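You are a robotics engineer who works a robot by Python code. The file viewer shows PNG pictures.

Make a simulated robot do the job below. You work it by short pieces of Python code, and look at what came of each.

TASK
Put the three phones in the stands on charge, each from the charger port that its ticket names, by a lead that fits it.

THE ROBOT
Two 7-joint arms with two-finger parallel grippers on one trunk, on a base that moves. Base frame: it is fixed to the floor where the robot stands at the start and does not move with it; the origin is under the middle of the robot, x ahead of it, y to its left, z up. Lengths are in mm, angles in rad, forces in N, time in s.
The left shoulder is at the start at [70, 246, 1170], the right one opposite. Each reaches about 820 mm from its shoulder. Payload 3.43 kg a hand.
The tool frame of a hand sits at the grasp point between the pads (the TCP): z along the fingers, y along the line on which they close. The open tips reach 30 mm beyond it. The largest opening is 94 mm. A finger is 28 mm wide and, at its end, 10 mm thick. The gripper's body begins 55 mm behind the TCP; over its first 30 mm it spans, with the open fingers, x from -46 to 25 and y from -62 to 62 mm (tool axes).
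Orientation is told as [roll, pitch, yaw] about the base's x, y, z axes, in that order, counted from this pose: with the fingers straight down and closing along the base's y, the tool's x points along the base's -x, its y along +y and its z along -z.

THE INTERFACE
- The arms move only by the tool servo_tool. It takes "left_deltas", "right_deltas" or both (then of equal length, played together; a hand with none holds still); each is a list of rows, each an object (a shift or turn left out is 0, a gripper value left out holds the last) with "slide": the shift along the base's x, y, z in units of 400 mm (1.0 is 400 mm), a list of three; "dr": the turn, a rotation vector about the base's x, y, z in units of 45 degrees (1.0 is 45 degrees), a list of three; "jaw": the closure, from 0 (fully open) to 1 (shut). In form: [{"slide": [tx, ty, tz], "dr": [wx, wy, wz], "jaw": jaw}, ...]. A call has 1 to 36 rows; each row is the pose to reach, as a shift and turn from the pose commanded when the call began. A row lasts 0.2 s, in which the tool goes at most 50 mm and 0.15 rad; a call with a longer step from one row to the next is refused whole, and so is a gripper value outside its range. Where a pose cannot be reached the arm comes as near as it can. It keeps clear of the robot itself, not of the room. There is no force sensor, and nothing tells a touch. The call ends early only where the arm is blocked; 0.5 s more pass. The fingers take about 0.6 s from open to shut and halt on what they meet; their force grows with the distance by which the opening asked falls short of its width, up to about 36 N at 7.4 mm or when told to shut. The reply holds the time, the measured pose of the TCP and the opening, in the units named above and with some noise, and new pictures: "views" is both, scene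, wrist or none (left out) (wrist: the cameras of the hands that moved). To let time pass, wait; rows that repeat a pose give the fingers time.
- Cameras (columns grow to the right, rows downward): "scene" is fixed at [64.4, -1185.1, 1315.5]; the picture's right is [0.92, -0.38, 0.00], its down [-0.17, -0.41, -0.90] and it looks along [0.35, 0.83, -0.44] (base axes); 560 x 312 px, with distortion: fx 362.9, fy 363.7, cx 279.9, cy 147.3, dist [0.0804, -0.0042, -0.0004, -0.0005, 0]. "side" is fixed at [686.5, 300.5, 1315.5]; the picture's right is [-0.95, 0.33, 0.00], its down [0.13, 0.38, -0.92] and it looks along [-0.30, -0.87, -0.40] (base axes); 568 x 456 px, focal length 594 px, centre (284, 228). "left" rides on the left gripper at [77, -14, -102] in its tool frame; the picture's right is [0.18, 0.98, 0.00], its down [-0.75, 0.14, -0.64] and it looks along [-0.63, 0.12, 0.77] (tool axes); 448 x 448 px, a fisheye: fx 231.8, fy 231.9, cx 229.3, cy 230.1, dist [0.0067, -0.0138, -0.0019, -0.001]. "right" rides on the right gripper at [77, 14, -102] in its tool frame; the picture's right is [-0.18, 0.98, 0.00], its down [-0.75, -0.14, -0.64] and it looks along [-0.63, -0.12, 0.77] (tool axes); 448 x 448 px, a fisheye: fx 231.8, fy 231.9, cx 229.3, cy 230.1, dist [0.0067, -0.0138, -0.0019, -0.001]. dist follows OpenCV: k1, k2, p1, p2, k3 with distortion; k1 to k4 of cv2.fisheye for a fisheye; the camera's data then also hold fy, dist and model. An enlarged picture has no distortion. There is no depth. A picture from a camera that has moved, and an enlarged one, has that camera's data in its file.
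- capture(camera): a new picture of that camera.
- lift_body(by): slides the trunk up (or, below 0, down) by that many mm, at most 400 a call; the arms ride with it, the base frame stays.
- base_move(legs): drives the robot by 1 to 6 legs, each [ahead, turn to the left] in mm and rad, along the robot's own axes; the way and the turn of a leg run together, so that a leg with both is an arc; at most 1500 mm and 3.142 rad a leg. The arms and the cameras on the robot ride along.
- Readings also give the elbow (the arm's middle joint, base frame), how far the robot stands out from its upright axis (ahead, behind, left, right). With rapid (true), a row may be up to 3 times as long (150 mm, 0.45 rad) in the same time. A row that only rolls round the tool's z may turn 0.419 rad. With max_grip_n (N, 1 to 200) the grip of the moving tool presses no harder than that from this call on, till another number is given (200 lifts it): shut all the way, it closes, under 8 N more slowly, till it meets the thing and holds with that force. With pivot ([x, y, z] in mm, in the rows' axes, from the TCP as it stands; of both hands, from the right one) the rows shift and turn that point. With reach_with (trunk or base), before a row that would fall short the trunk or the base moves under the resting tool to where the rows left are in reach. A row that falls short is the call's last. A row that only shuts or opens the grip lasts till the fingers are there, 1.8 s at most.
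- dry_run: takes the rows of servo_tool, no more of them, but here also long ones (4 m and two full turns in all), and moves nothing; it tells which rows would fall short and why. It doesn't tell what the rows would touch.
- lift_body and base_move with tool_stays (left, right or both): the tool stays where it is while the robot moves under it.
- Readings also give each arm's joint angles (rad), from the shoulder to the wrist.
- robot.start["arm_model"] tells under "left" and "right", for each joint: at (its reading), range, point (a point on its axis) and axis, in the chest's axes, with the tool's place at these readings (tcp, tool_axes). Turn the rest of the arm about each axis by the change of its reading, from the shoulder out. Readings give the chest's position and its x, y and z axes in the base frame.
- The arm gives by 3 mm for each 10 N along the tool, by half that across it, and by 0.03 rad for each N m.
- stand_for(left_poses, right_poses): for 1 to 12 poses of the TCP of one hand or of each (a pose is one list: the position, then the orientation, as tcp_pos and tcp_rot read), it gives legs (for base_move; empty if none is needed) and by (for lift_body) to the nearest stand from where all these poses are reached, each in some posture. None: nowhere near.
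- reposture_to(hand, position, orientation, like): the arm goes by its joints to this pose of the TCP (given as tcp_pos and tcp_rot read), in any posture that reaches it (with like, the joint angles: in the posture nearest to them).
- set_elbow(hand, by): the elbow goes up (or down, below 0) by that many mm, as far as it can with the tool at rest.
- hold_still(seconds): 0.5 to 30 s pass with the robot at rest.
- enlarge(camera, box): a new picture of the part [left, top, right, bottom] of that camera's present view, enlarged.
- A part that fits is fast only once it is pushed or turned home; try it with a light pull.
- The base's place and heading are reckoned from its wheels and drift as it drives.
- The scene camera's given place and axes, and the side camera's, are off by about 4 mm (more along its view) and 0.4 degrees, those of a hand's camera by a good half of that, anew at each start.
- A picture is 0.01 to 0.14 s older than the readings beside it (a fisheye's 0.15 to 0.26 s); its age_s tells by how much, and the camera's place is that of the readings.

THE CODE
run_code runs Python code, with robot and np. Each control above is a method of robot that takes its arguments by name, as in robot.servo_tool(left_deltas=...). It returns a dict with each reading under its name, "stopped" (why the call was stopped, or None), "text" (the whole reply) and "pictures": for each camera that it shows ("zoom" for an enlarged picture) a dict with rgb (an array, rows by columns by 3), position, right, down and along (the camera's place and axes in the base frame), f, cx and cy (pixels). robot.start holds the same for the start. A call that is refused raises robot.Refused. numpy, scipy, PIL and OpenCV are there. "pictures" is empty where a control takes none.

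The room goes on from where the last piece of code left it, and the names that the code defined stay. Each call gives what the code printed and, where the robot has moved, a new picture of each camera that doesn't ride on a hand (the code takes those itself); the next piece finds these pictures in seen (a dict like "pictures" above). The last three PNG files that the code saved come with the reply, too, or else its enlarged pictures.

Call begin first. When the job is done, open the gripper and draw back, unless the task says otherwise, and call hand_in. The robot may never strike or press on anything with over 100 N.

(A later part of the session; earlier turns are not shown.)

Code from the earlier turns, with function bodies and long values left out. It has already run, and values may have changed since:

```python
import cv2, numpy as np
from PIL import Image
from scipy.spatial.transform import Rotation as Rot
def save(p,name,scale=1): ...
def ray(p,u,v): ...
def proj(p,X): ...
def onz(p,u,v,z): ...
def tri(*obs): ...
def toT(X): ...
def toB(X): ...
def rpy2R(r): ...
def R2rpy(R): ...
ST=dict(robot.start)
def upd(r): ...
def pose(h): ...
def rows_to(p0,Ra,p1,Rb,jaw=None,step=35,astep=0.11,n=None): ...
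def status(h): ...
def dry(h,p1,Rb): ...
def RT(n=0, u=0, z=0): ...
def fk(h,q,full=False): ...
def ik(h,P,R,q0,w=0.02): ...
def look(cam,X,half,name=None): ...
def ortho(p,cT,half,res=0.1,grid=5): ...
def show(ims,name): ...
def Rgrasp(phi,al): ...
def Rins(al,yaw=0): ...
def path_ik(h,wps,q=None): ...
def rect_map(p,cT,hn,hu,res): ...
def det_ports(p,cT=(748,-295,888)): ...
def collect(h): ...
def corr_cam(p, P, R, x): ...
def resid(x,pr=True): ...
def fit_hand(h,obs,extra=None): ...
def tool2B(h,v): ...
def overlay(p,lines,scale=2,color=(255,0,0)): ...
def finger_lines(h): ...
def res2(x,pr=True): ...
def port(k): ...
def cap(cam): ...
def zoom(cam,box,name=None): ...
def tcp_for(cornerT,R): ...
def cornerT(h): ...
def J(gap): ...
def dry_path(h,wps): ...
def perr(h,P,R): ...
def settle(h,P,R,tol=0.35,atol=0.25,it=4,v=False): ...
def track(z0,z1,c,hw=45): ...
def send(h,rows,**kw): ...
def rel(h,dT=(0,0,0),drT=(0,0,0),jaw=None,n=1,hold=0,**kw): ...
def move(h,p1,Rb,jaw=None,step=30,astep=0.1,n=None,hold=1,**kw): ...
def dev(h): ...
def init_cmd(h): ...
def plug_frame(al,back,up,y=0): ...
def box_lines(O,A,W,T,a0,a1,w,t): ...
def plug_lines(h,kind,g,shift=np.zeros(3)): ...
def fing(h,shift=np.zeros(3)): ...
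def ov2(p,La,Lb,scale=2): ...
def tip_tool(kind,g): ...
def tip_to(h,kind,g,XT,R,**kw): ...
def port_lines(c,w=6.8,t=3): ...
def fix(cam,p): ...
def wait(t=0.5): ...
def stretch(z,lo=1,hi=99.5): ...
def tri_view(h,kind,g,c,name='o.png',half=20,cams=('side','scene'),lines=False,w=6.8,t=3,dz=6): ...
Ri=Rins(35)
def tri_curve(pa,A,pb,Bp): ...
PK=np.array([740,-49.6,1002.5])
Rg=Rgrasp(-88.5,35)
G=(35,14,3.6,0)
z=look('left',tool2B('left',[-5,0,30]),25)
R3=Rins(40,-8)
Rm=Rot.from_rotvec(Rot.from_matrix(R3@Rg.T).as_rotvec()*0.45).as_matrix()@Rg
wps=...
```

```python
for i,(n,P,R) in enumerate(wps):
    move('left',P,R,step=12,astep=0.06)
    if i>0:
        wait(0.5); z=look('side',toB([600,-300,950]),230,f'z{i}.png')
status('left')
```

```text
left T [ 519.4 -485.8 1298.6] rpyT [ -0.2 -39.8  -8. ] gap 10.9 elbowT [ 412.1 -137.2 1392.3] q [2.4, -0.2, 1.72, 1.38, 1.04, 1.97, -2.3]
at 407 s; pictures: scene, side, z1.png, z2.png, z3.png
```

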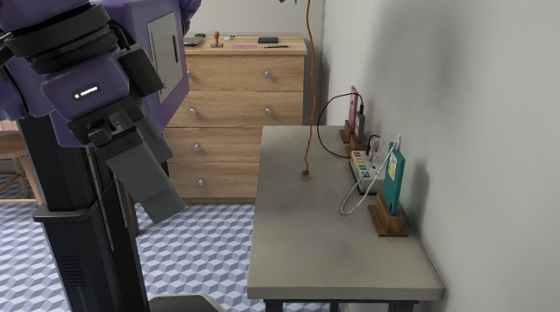

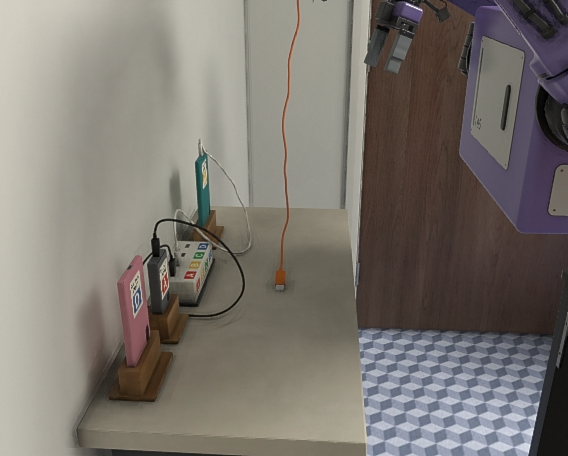

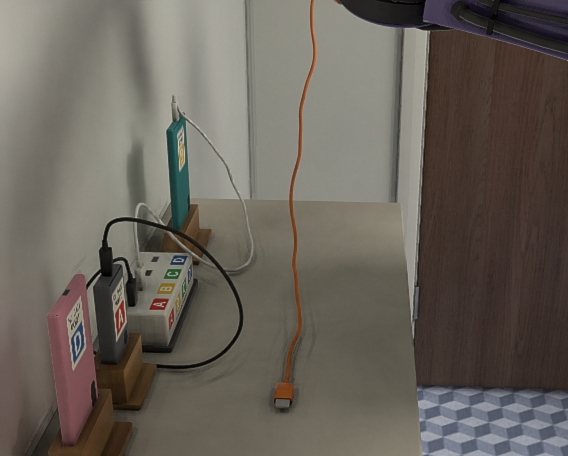

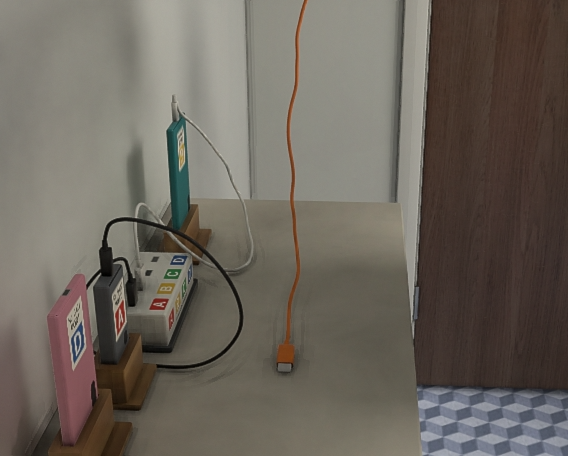

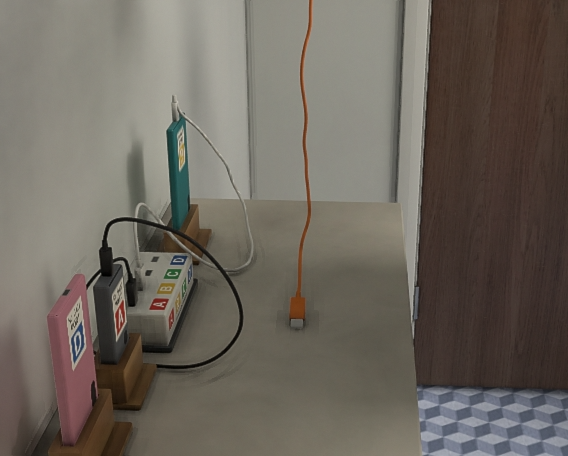

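```python
wps=[('e',toB([515,-485,1345]),R3),('f',toB([515,-485,1385]),R3)]
path_ik('left',wps)
for i,(n,P,R) in enumerate(wps):
    move('left',P,R,step=5,astep=0.06)
    wait(1); z=look('side',toB([600,-400,920]),150,f'z{i}.png')
z=look('scene',toB([580,-450,900]),110,'z3.png')
status('left')
```

```text
left e err 0.0 [2.49, -0.23, 1.74, 1.24, 1.08, 2.03, -2.43] elbow [ 391.7 -142.7 1407.5] wrist [ 394.1 -468.1 1490.6]
left f err 0.0 [2.57, -0.27, 1.74, 1.08, 1.11, 2.08, -2.57] elbow [ 372.4 -153.2 1416. ] wrist [ 394.1 -468.1 1530.6]
left T [ 515.9 -485.  1385.2] rpyT [ -0.2 -39.8  -8. ] gap 10.9 elbowT [ 362.3 -152.9 1417.4] q [2.62, -0.26, 1.68, 1.07, 1.22, 2.02, -2.56]
at 416 s; pictures: scene, side, z0.png, z1.png, z3.png
```

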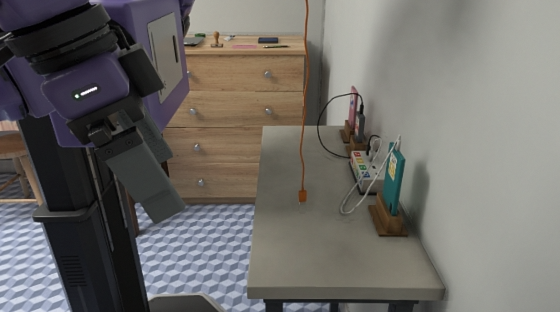

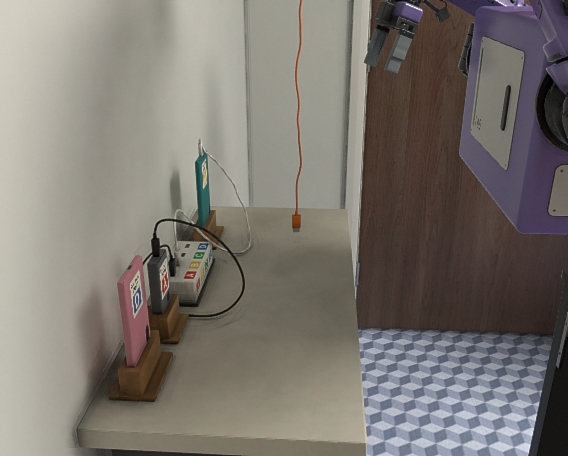

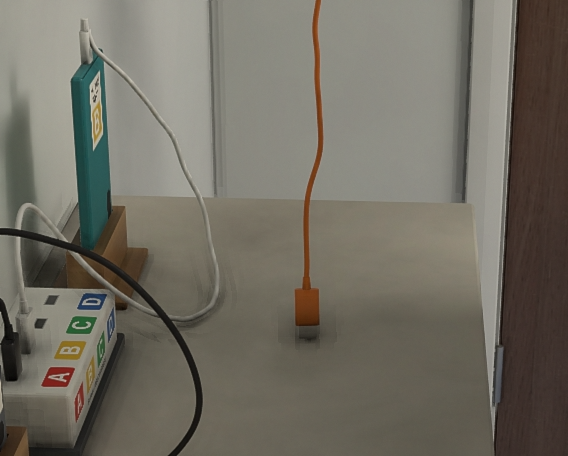

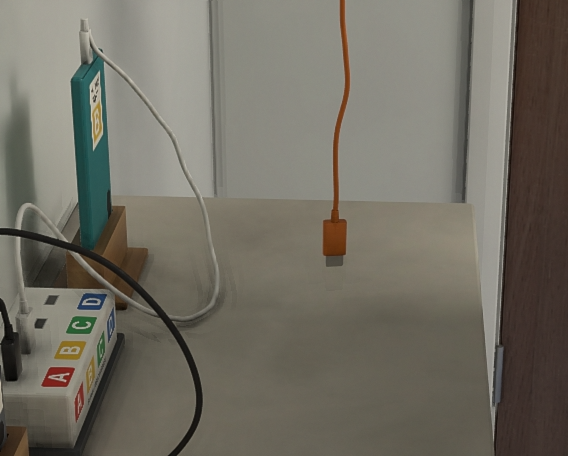

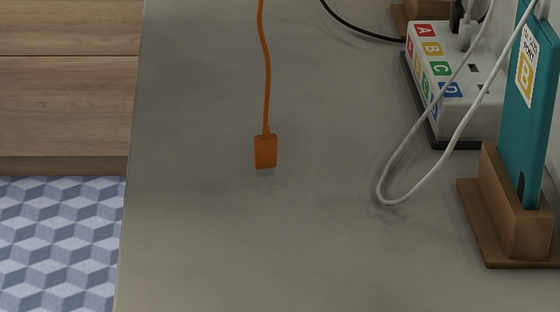

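```python
wps=[('a',toB([515,-485,1358]),R3),('b',toB([515,-400,1345]),R3),('c',toB([520,-300,1300]),R3),('d',toB([540,-200,1220]),Ri),('e',toB([580,-100,1140]),Ri)]
path_ik('left',wps)
for i,(n,P,R) in enumerate(wps):
    move('left',P,R,step=6 if i==0 else 10,astep=0.06)
    if i in(1,2,4):
        wait(0.5); z=look('scene',toB([580,-400,900]),150,f'z{i}.png')
status('left')
```

```text
left a err 0.0 [2.57, -0.23, 1.68, 1.19, 1.2, 1.98, -2.45] elbow [ 374.6 -143.9 1418.2] wrist [ 394.1 -468.1 1503.6]
left b err 0.0 [2.52, 0.08, 1.7, 1.59, 1.19, 1.97, -2.37] elbow [ 393.9  -54.  1423.7] wrist [ 394.1 -383.1 1490.6]
left c err 0.0 [2.43, 0.44, 1.69, 2.0, 1.17, 1.93, -2.31] elbow [ 402.3   48.9 1395.3] wrist [ 399.1 -283.1 1445.6]
left d err 0.0 [2.33, 0.77, 1.57, 2.28, 1.11, 1.91, -2.25] elbow [ 391.2  131.7 1342.1] wrist [ 431.  -200.1 1375.6]
left e err 0.0 [2.2, 1.18, 1.37, 2.45, 0.91, 1.73, -2.41] elbow [ 339.6  207.  1261.2] wrist [ 471.  -100.1 1295.6]
left T [ 580.2 -100.3 1140.4] rpyT [  0.2 -34.6   0.1] gap 10.9 elbowT [ 337.6  205.  1264.7] q [2.23, 1.17, 1.35, 2.44, 0.92, 1.73, -2.41]
at 431 s; pictures: scene, side, z1.png, z2.png, z4.png
```

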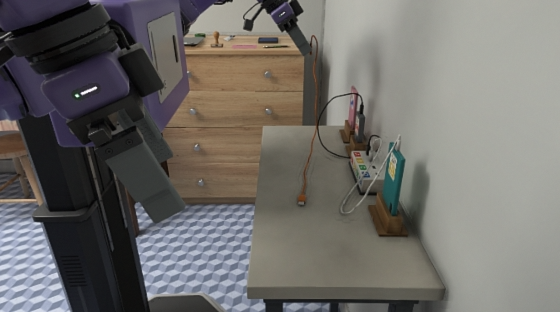

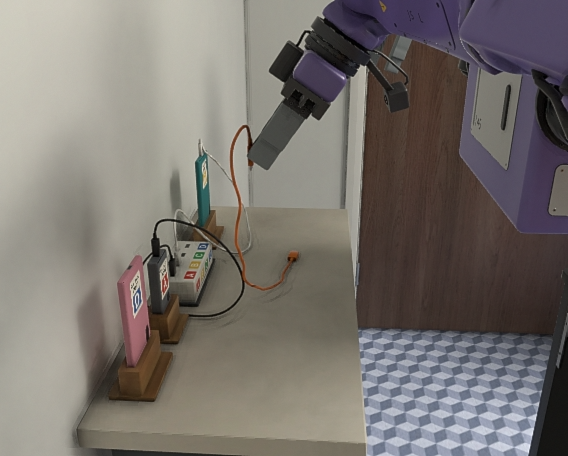

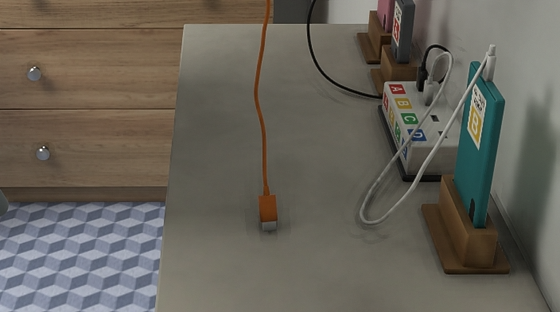

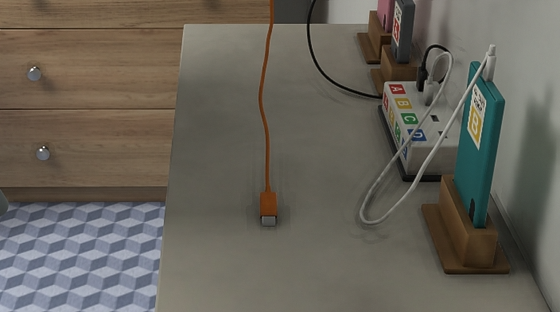

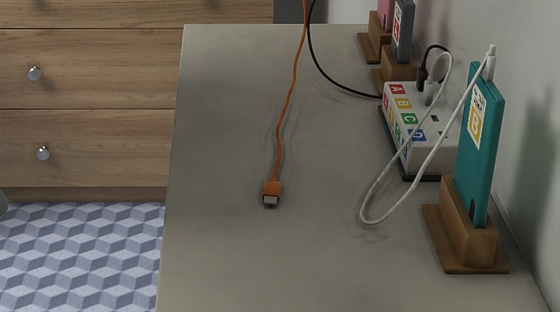

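```python
wps=[('a',toB([600,-200,1230]),Ri),('b',toB([685,-200,1220]),Ri),('c',toB([695,-110,1190]),Ri),('d',toB([695,-52,1140]),Ri)]
path_ik('left',wps+[('e',toB([718,-50,1040]),Ri)])
for i,(n,P,R) in enumerate(wps):
    move('left',P,R,step=10,astep=0.06)
    if i in(1,3):
        wait(0.5); z=look('scene',toB([660,-220,1000]),220,f'z{i}.png')
zs=look('side',toB([680,-170,1000]),170,'z4.png')
status('left')
```

```text
left a err 0.0 [2.31, 0.72, 1.49, 2.1, 1.07, 1.84, -2.36] elbow [ 403.3  121.1 1342. ] wrist [ 491.  -200.1 1385.6]
left b err 0.0 [2.21, 0.63, 1.43, 1.85, 1.03, 1.72, -2.46] elbow [ 431.1   99.5 1330.4] wrist [ 576.  -200.1 1375.6]
left c err 0.0 [2.18, 0.9, 1.37, 1.97, 1.0, 1.64, -2.57] elbow [ 394.9  161.4 1295. ] wrist [ 586.  -110.  1345.7]
left d err 0.0 [2.11, 1.1, 1.3, 2.06, 0.94, 1.53, -2.62] elbow [ 363.3  196.6 1259.1] wrist [ 586.   -52.  1295.7]
left e err 0.0 [1.91, 1.08, 1.22, 2.03, 0.8, 1.31, -2.45] elbow [ 380.5  193.7 1229.4] wrist [ 609.   -50.1 1195.6]
left T [ 694.4  -53.5 1141.3] rpyT [  0.2 -35.    0. ] gap 10.9 elbowT [ 363.   194.3 1261.3] q [2.13, 1.1, 1.29, 2.06, 0.94, 1.54, -2.62]
at 443 s; pictures: scene, side, z1.png, z3.png, z4.png
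```

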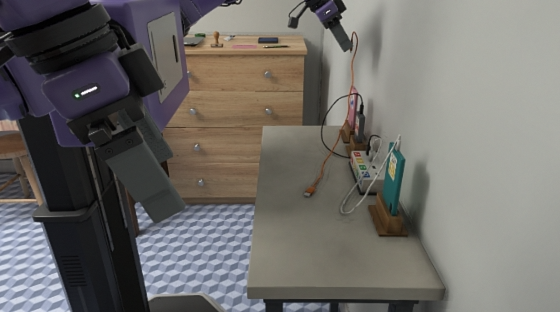

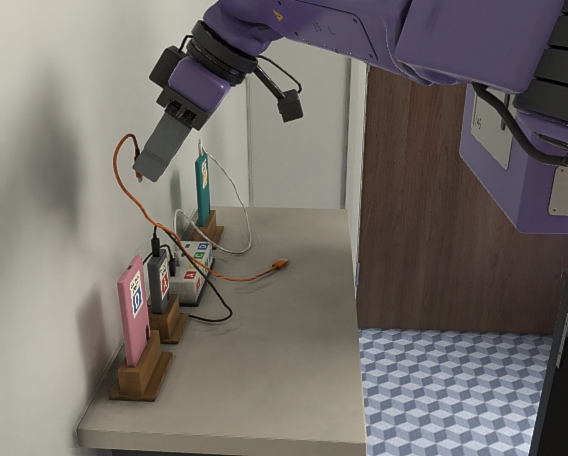

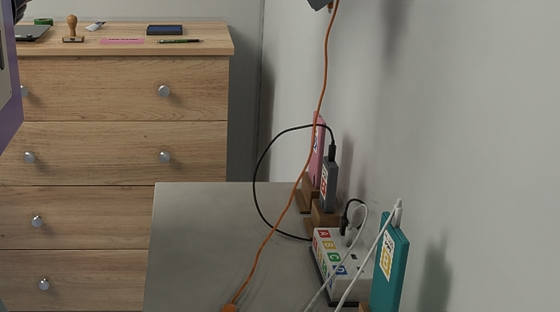

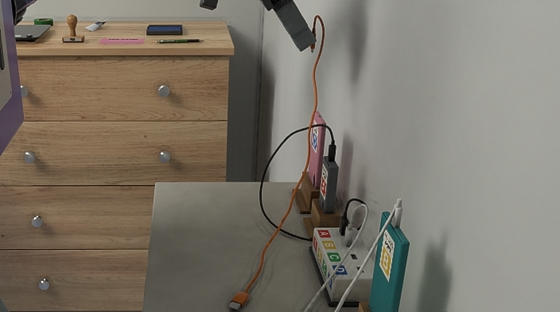

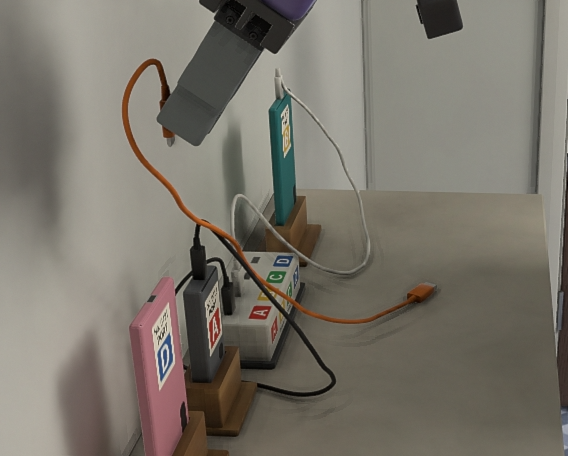

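```python
zc=look('scene',toB([660,-220,1000]),220)
tri_curve(zs,[(150,62),(125,110),(140,160),(170,190),(200,222),(240,255),(265,285),(310,315),(360,321),(420,293)],zc,[(318,15),(324,30),(319,55),(315,75),(316,105),(310,125),(308,160),(295,195),(280,220),(262,255),(258,275),(240,298)])
p=cap('left'); save(p,'l.png',2)
```

```text
(150, 62) [ 726.9  -48.1 1156.6] [0.1, 0.1]
(125, 110) [ 739.3  -31.4 1133.1] [0.3, 0.3]
(140, 160) [ 735.   -35.9 1100.7] [0.3, 0.3]
(170, 190) [ 726.5  -57.7 1073.7] [0.3, 0.3]
(200, 222) [ 722.3 -101.2 1033.6] [0.2, 0.2]
(240, 255) [ 708.3 -146.8  988.3] [0.1, 0.1]
(265, 285) [ 697.6 -171.8  951.9] [0.2, 0.2]
(310, 315) [ 670.5 -205.6  908.8] [0.2, 0.2]
(360, 321) [ 637.2 -257.9  876.1] [0.3, 0.3]
(420, 293) [ 592.9 -355.   854.9] [1.3, 1.3]
at 443 s; pictures: l.png
```

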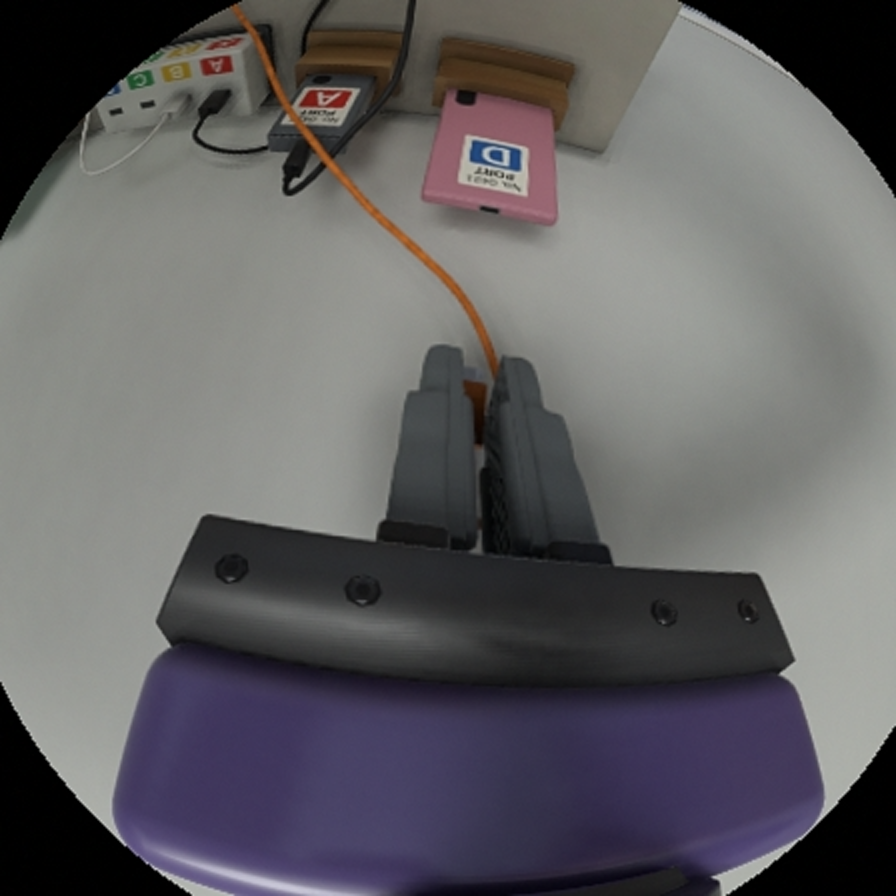

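```python
tip_to('left','C',G,PK+[-55,0,80],Ri,step=8)
tip_to('left','C',G,PK+[-55,0,14],Ri,step=8); wait(0.5)
zs=look('side',toB([690,-100,980]),130,'z1.png')
tip_to('left','C',G,PK+[-25,0,12],Ri,step=6); wait(0.5)
zs=look('side',toB([690,-100,980]),130,'z2.png')
p=cap('left'); save(p,'l.png',2)
```

```text
tip read [ 685.   -49.4 1082.9] dev ([0.1, -0.0, 0.5], [0.2, 0.2, 0.2]) gap 10.9
tip read [ 685.2  -49.3 1016.3] dev ([0.3, 0.1, -0.2], [0.2, 0.0, 0.1]) gap 10.9
tip read [ 716.   -50.6 1013.8] dev ([1.0, -1.2, -0.7], [0.2, 0.0, 0.1]) gap 10.9
at 449 s; pictures: scene, side, z1.png, z2.png, l.png
```

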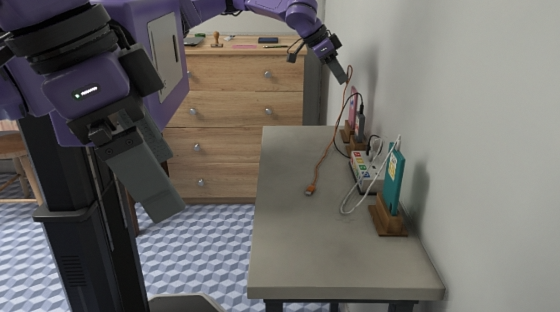

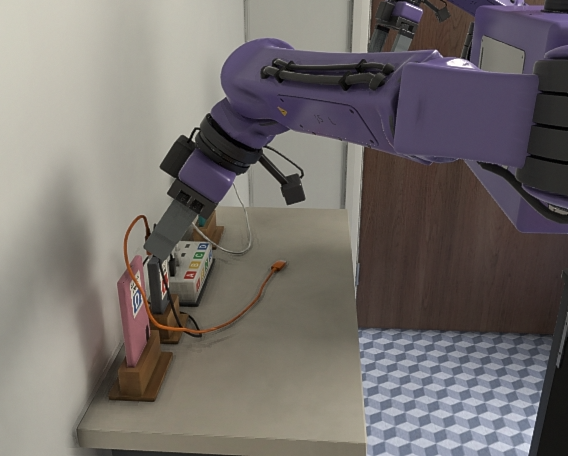

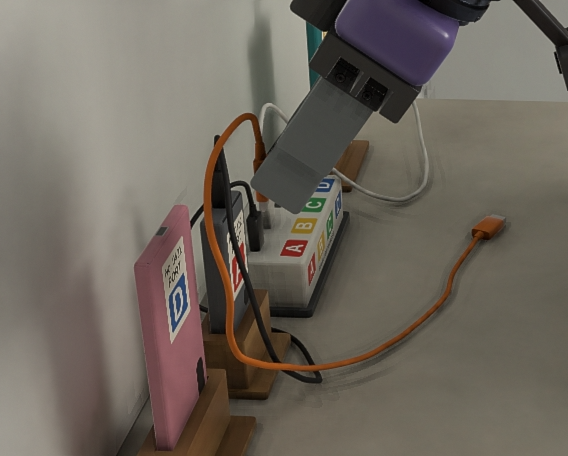

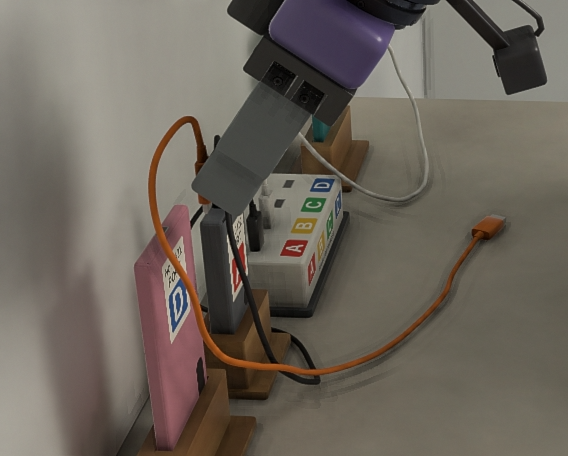

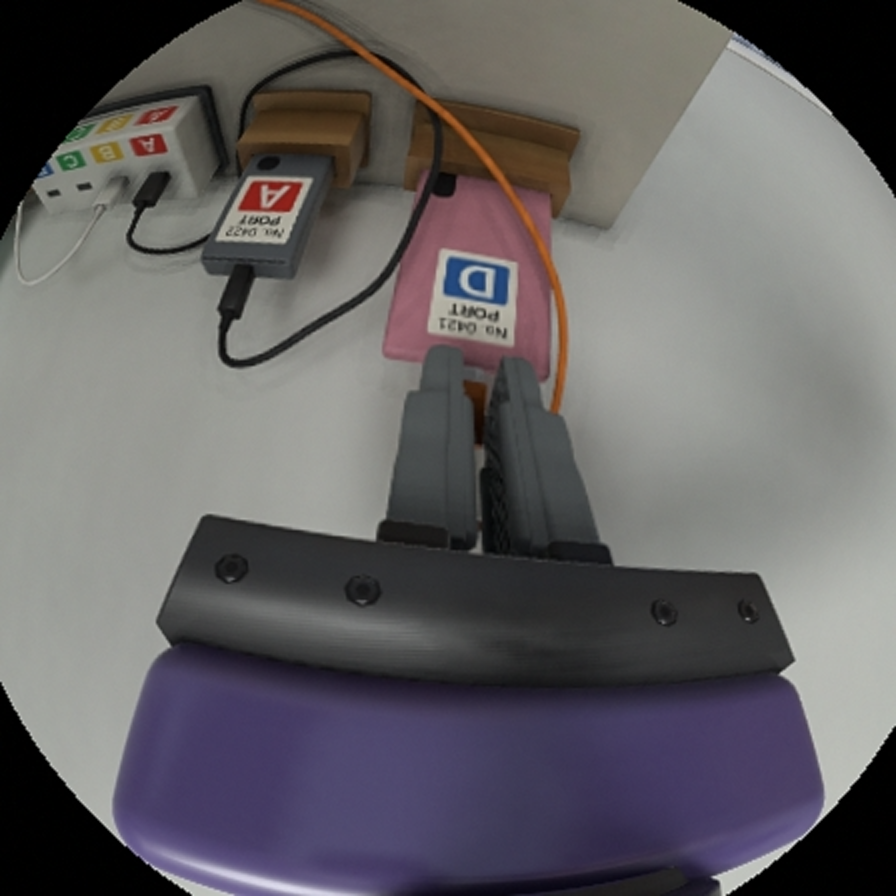

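```python
tip_to('left','C',G,PK+[-0.3,0,7],Ri,step=5)
Z=tri_view('left','C',G,PK,'o1.png',half=22,dz=10,w=4.85,t=1.85)
Z=tri_view('left','C',G,PK,'o2.png',half=22,dz=10,lines=True,w=4.85,t=1.85)
```

```text
tip read [ 739.6  -50.  1010.3] dev ([-0.1, -0.5, 0.8], [0.2, 0.0, 0.1]) gap 10.9
at 453 s; pictures: scene, side, o1.png, o2.png
```

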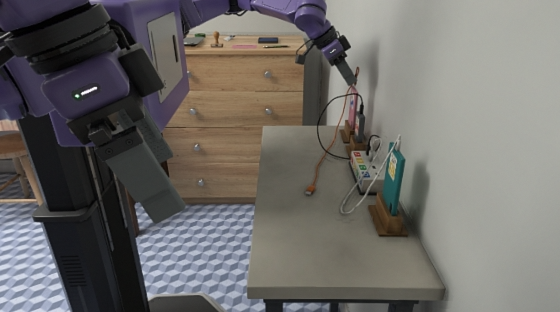

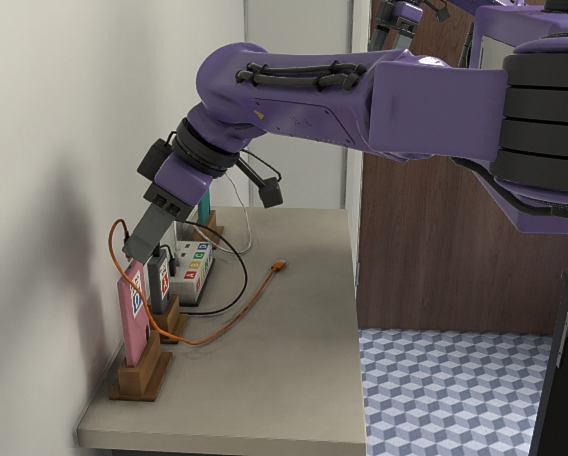

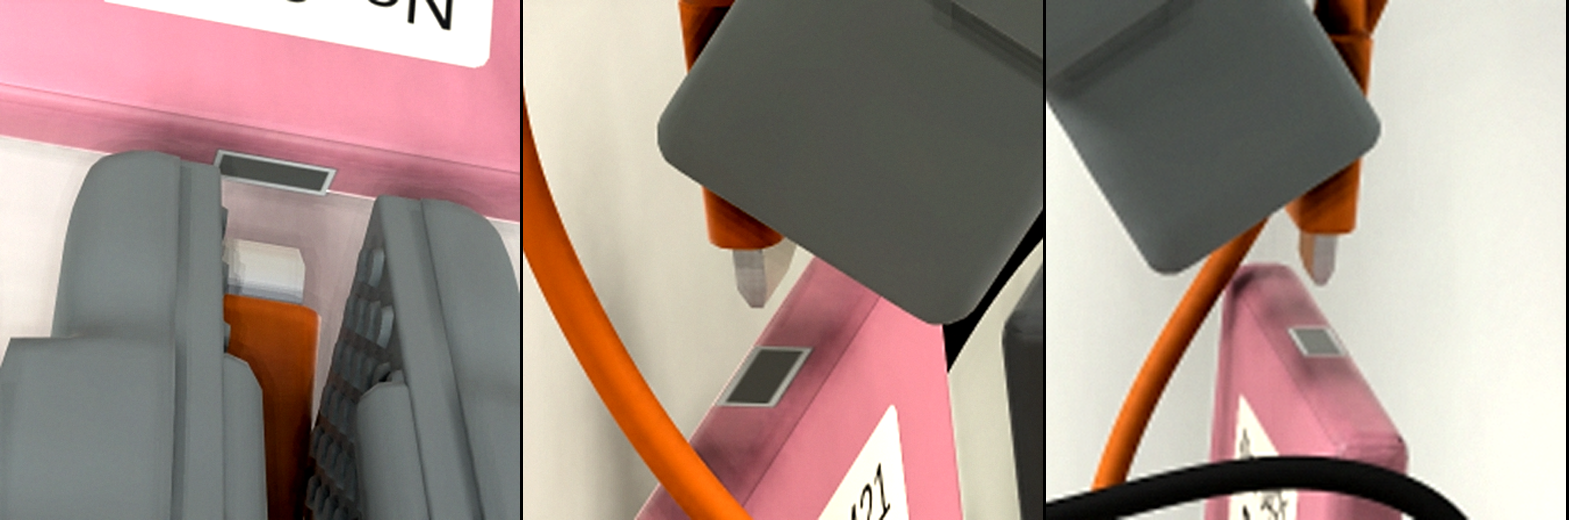

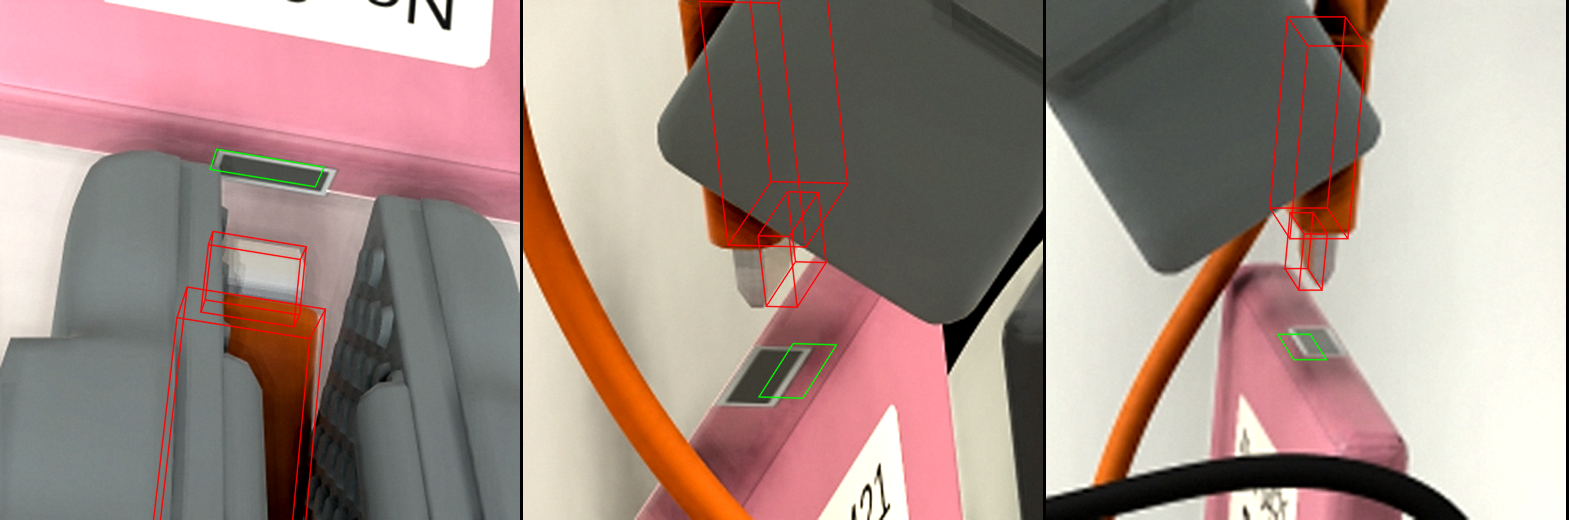

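```python
off=np.array([0.2,0.9,0])
tip_to('left','C',G,PK+off+[0,0,1.3],Ri,n=2)
Z=tri_view('left','C',G,PK,'o1.png',half=16,dz=4)
```

```text
tip read [ 739.9  -50.7 1004.6] dev ([-0.2, -2.1, 0.9], [0.1, 0.1, 0.1]) gap 10.9
at 454 s; pictures: scene, side, o1.png
```

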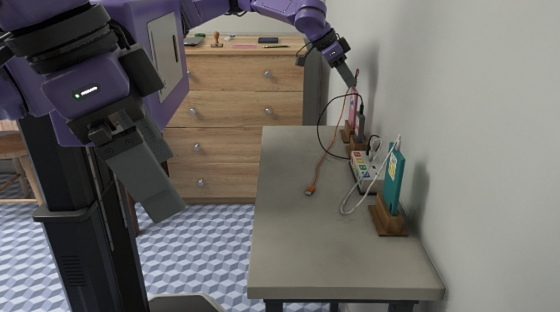

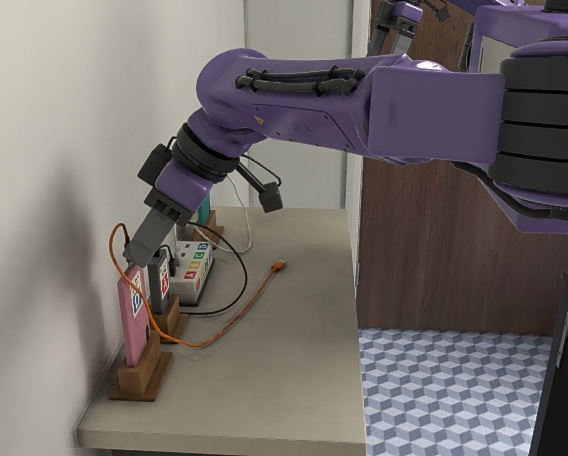

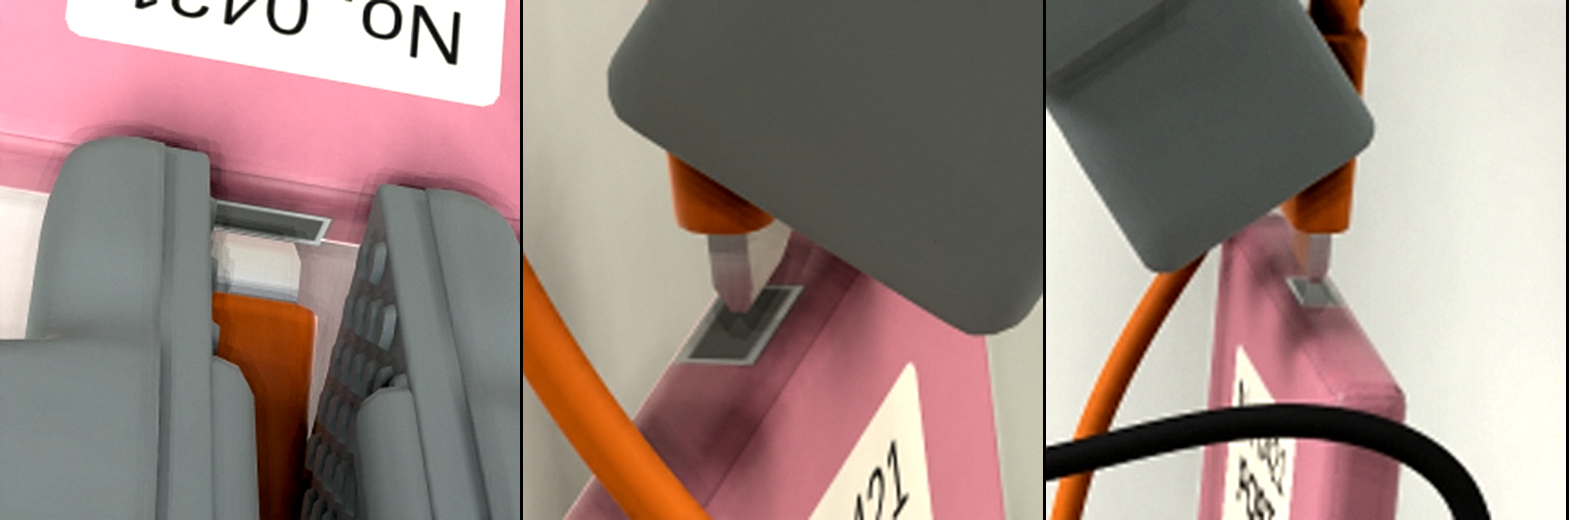

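```python
off=np.array([0.6,1.5,0])
tip_to('left','C',G,PK+off+[0,0,0.3],Ri,n=1)
Z=tri_view('left','C',G,PK,'o1.png',half=16,dz=4)
```

```text
tip read [ 739.9  -47.7 1002.8] dev ([-0.6, 0.2, 0.1], [0.2, 0.2, 0.1]) gap 10.9
at 456 s; pictures: scene, side, o1.png
```

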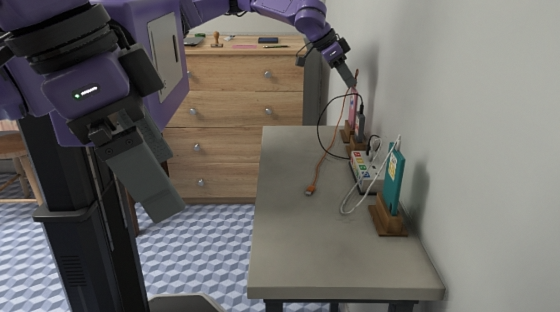

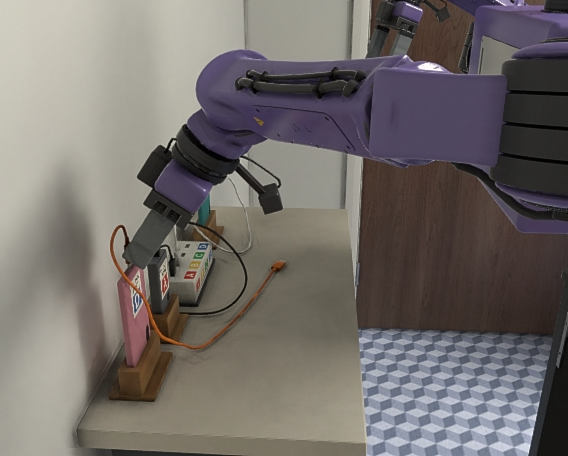

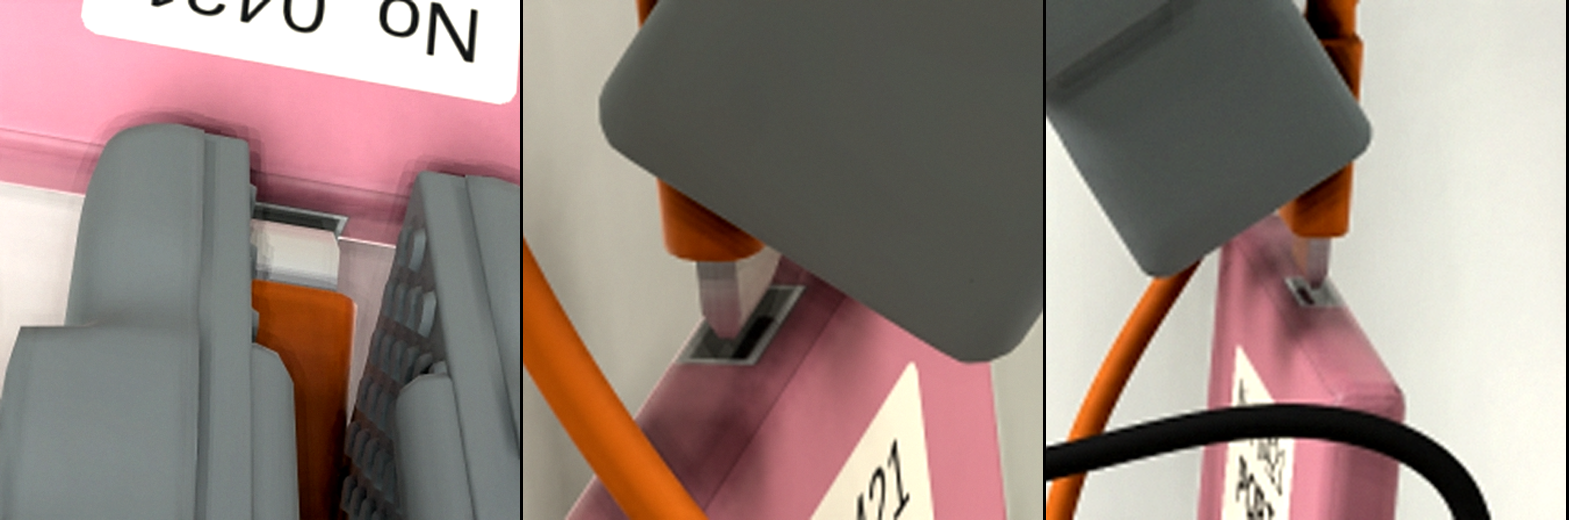

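```python
off=np.array([0.8,0.8,0])
for dz in (-1,-3,-5):
    tip_to('left','C',G,PK+off+[0,0,dz],Ri,n=2)
Z=tri_view('left','C',G,PK,'o1.png',half=16,dz=4)
```

```text
tip read [ 740.9  -48.5 1003.4] dev ([0.1, 0.2, 1.9], [0.2, -0.1, 0.1]) gap 10.9
tip read [ 740.3  -49.6 1002.1] dev ([-0.6, -0.9, 2.5], [0.1, -0.2, 0.1]) gap 10.9
tip read [ 742.1  -49.  1001.2] dev ([1.1, -0.4, 3.6], [0.2, -0.3, 0.1]) gap 10.9
at 459 s; pictures: scene, side, o1.png
```

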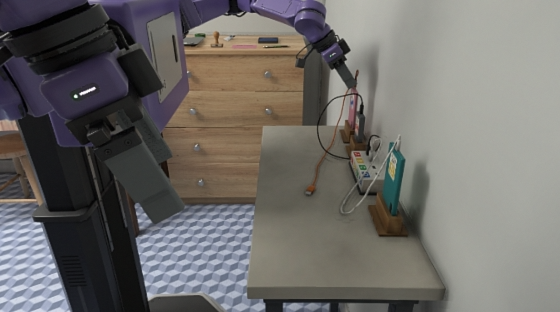

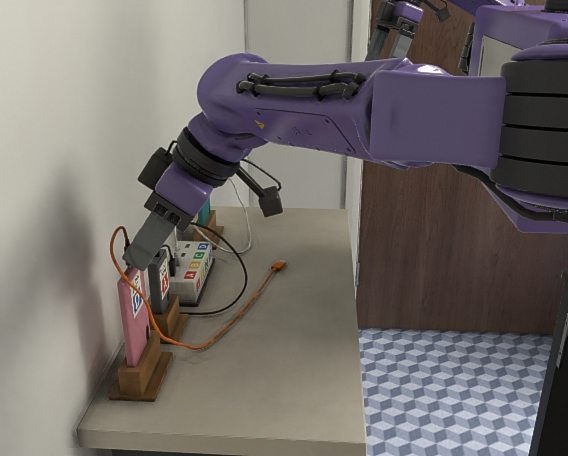

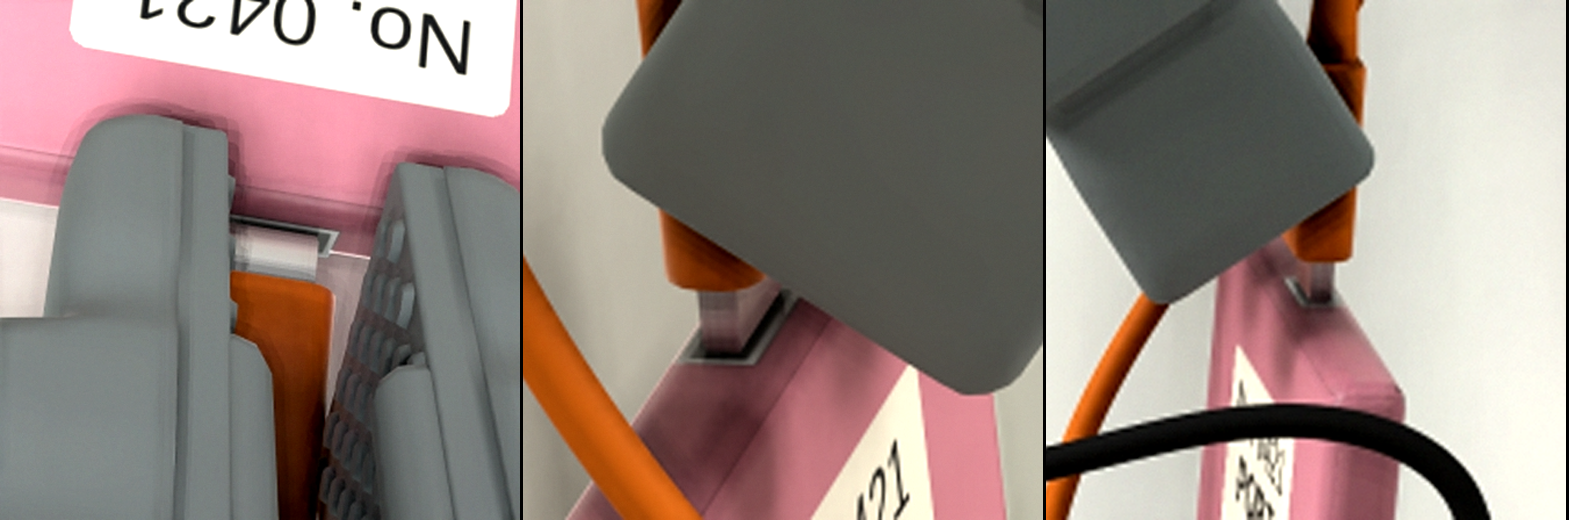

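```python
off=np.array([0.4,0.8,0])
for dz in (-7,-9,-11,-12.5):
    tip_to('left','C',G,PK+off+[0,0,dz],Ri,n=2)
Z=tri_view('left','C',G,PK,'o1.png',half=16,dz=4)
```

```text
tip read [740.  -48.8 999.7] dev ([-0.8, -0.1, 4.0], [0.2, -0.5, 0.0]) gap 10.9
tip read [739.9 -48.8 999.4] dev ([-1.0, -0.2, 5.6], [0.2, -0.8, 0.2]) gap 10.9
tip read [741.2 -49.3 998.6] dev ([0.2, -0.7, 6.7], [0.2, -0.9, 0.2]) gap 10.9
tip read [740.9 -47.8 995.2] dev ([0.1, 0.8, 5.0], [0.2, -0.6, 0.1]) gap 10.9
at 462 s; pictures: scene, side, o1.png
```

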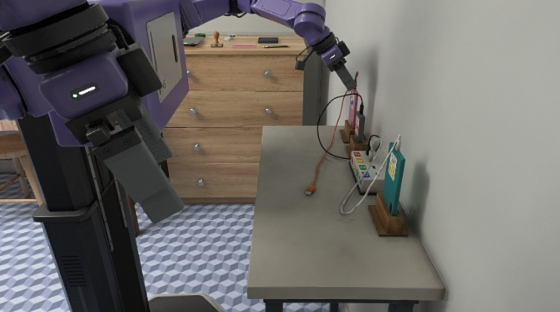

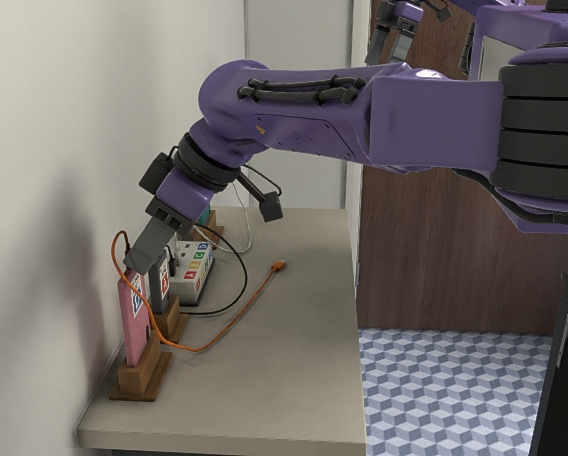

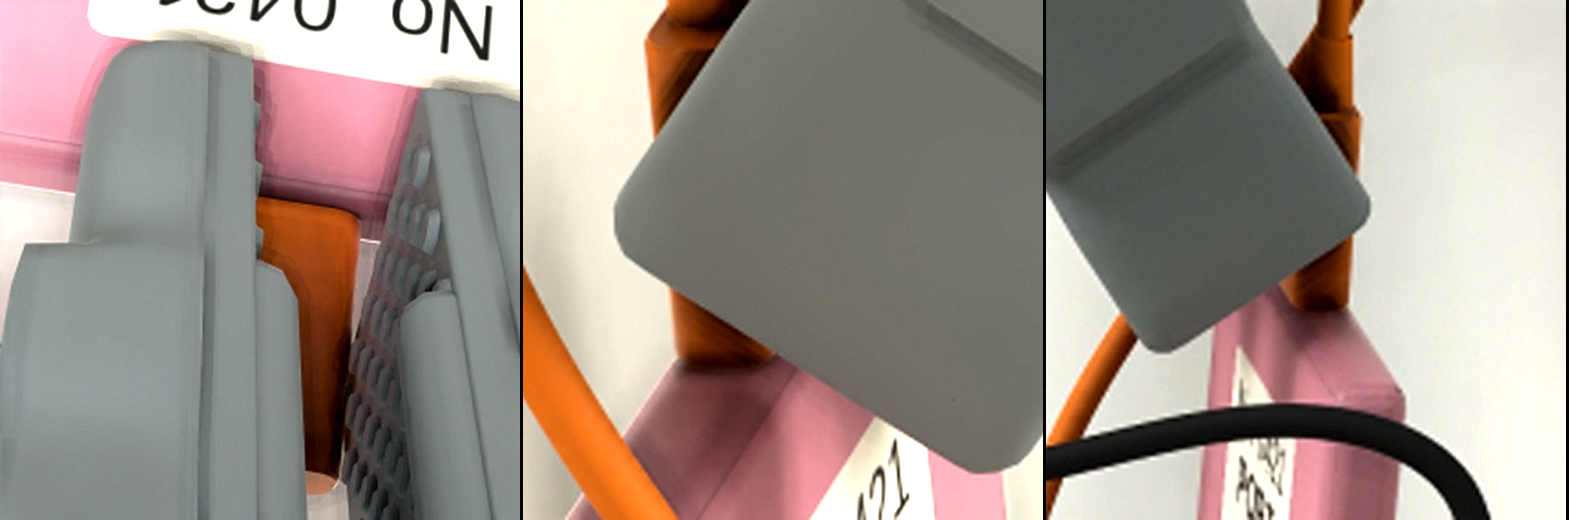

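```python
tip_to('left','C',G,PK+off+[0,0,-14.5],Ri,n=2)
tip_to('left','C',G,PK+off+[0,0,-7.5],Ri,n=3)
tip_to('left','C',G,PK+off+[0,0,-5],Ri,n=2)
Z=tri_view('left','C',G,PK,'o1.png',half=16,dz=4)
tip_to('left','C',G,PK+off+[0,0,-10.5],Ri,n=3)
tip_to('left','C',G,PK+off+[0,0,-8],Ri,n=1)
rel('left',jaw=J(18)); print(ST['left_finger_gap'])
rel('left',(-14,0,12),n=4)
rel('left',(-50,0,55),n=5,hold=1)
move('left',toB([580,-180,1130]),Rins(25,10),jaw=J(30)); wait()
zs=look('side',toB([680,-170,950]),170,'z2.png')
zc=look('scene',toB([660,-260,950]),170,'z3.png')
```

```text
tip read [741.  -47.9 995.2] dev ([0.1, 0.7, 6.8], [0.2, -0.9, 0.1]) gap 10.9
tip read [740.7 -47.8 995.2] dev ([0.2, 0.8, 0.2], [0.2, -0.1, 0.1]) gap 10.9
tip read [739.8 -49.5 996.4] dev ([-0.5, -0.8, -1.0], [0.1, 0.2, 0.1]) gap 10.9
tip read [740.5 -49.6 996. ] dev ([-0.1, -0.9, 3.8], [0.2, -0.4, 0.1]) gap 10.9
tip read [740.5 -49.6 995.9] dev ([0.1, -1.0, 1.4], [0.1, -0.1, 0.1]) gap 10.9
17.7
at 472 s; pictures: scene, side, o1.png, z2.png, z3.png
```

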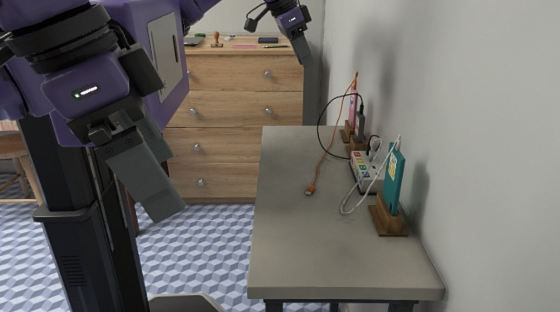

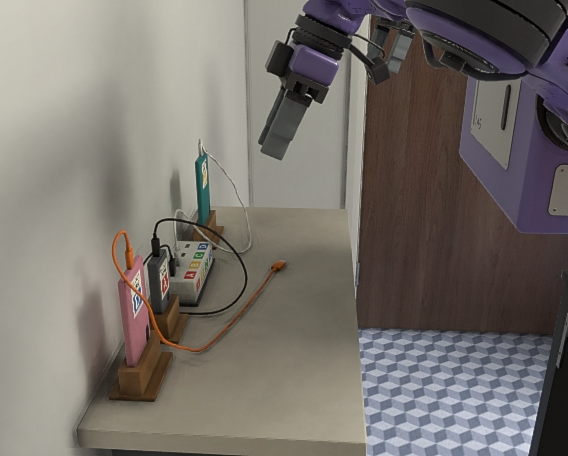

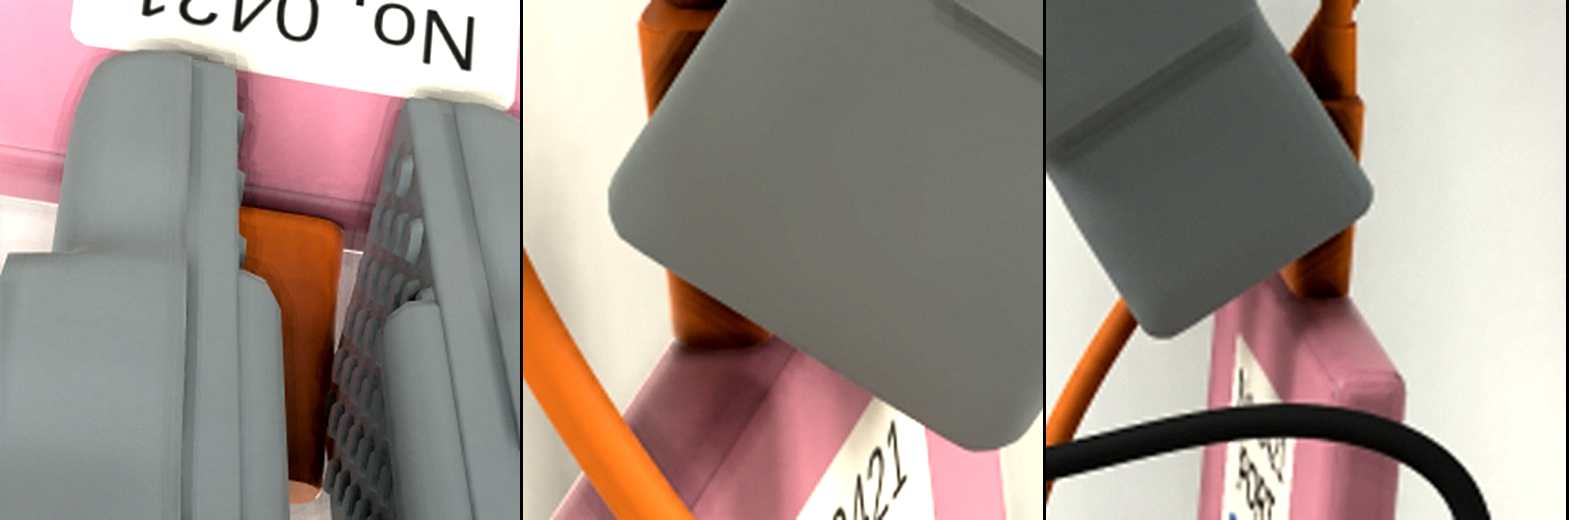

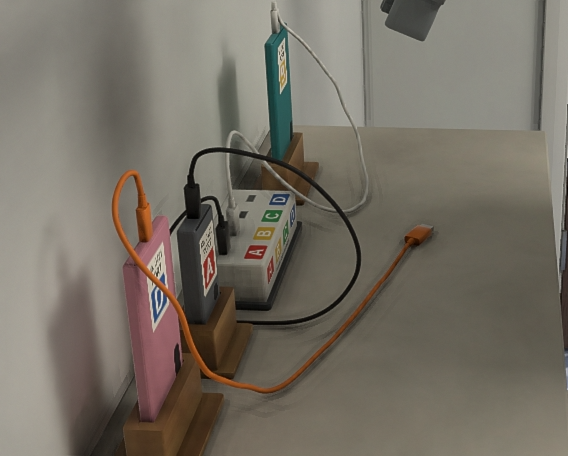

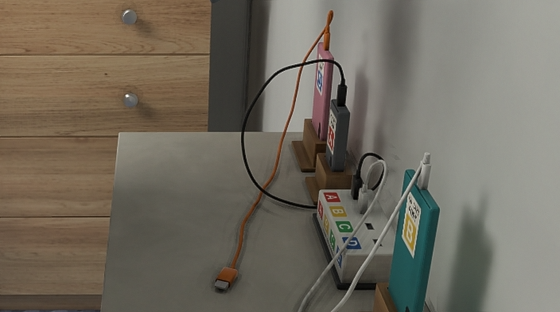

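```python
Rv=Rgrasp(-105,80)
path_ik('left',[('a',toB([570,-340,1020]),Rv),('b',toB([590,-350,900]),Rv)])
move('left',toB([560,-330,1060]),Rv,jaw=J(40))
move('left',toB([575,-345,960]),Rv); wait()
cT=np.array([590,-360,858])
z=look('left',toB(cT),45,'z1.png'); zc=look('scene',toB(cT),35,'z2.png')
show([ortho(z,cT,35,0.12)],'o.png')
```

```text
left a err 0.0 [1.58, 0.33, 1.62, 1.8, 1.12, 1.76, -0.92] elbow [ 511.3   20.3 1189.1] wrist [ 578.6 -308.2 1207.1]
left b err 0.0 [1.38, 0.27, 1.5, 1.66, 1.0, 1.56, -0.92] elbow [ 509.7    2.9 1128.5] wrist [ 598.6 -318.2 1087.1]
at 477 s; pictures: scene, side, z1.png, z2.png, o.png
```

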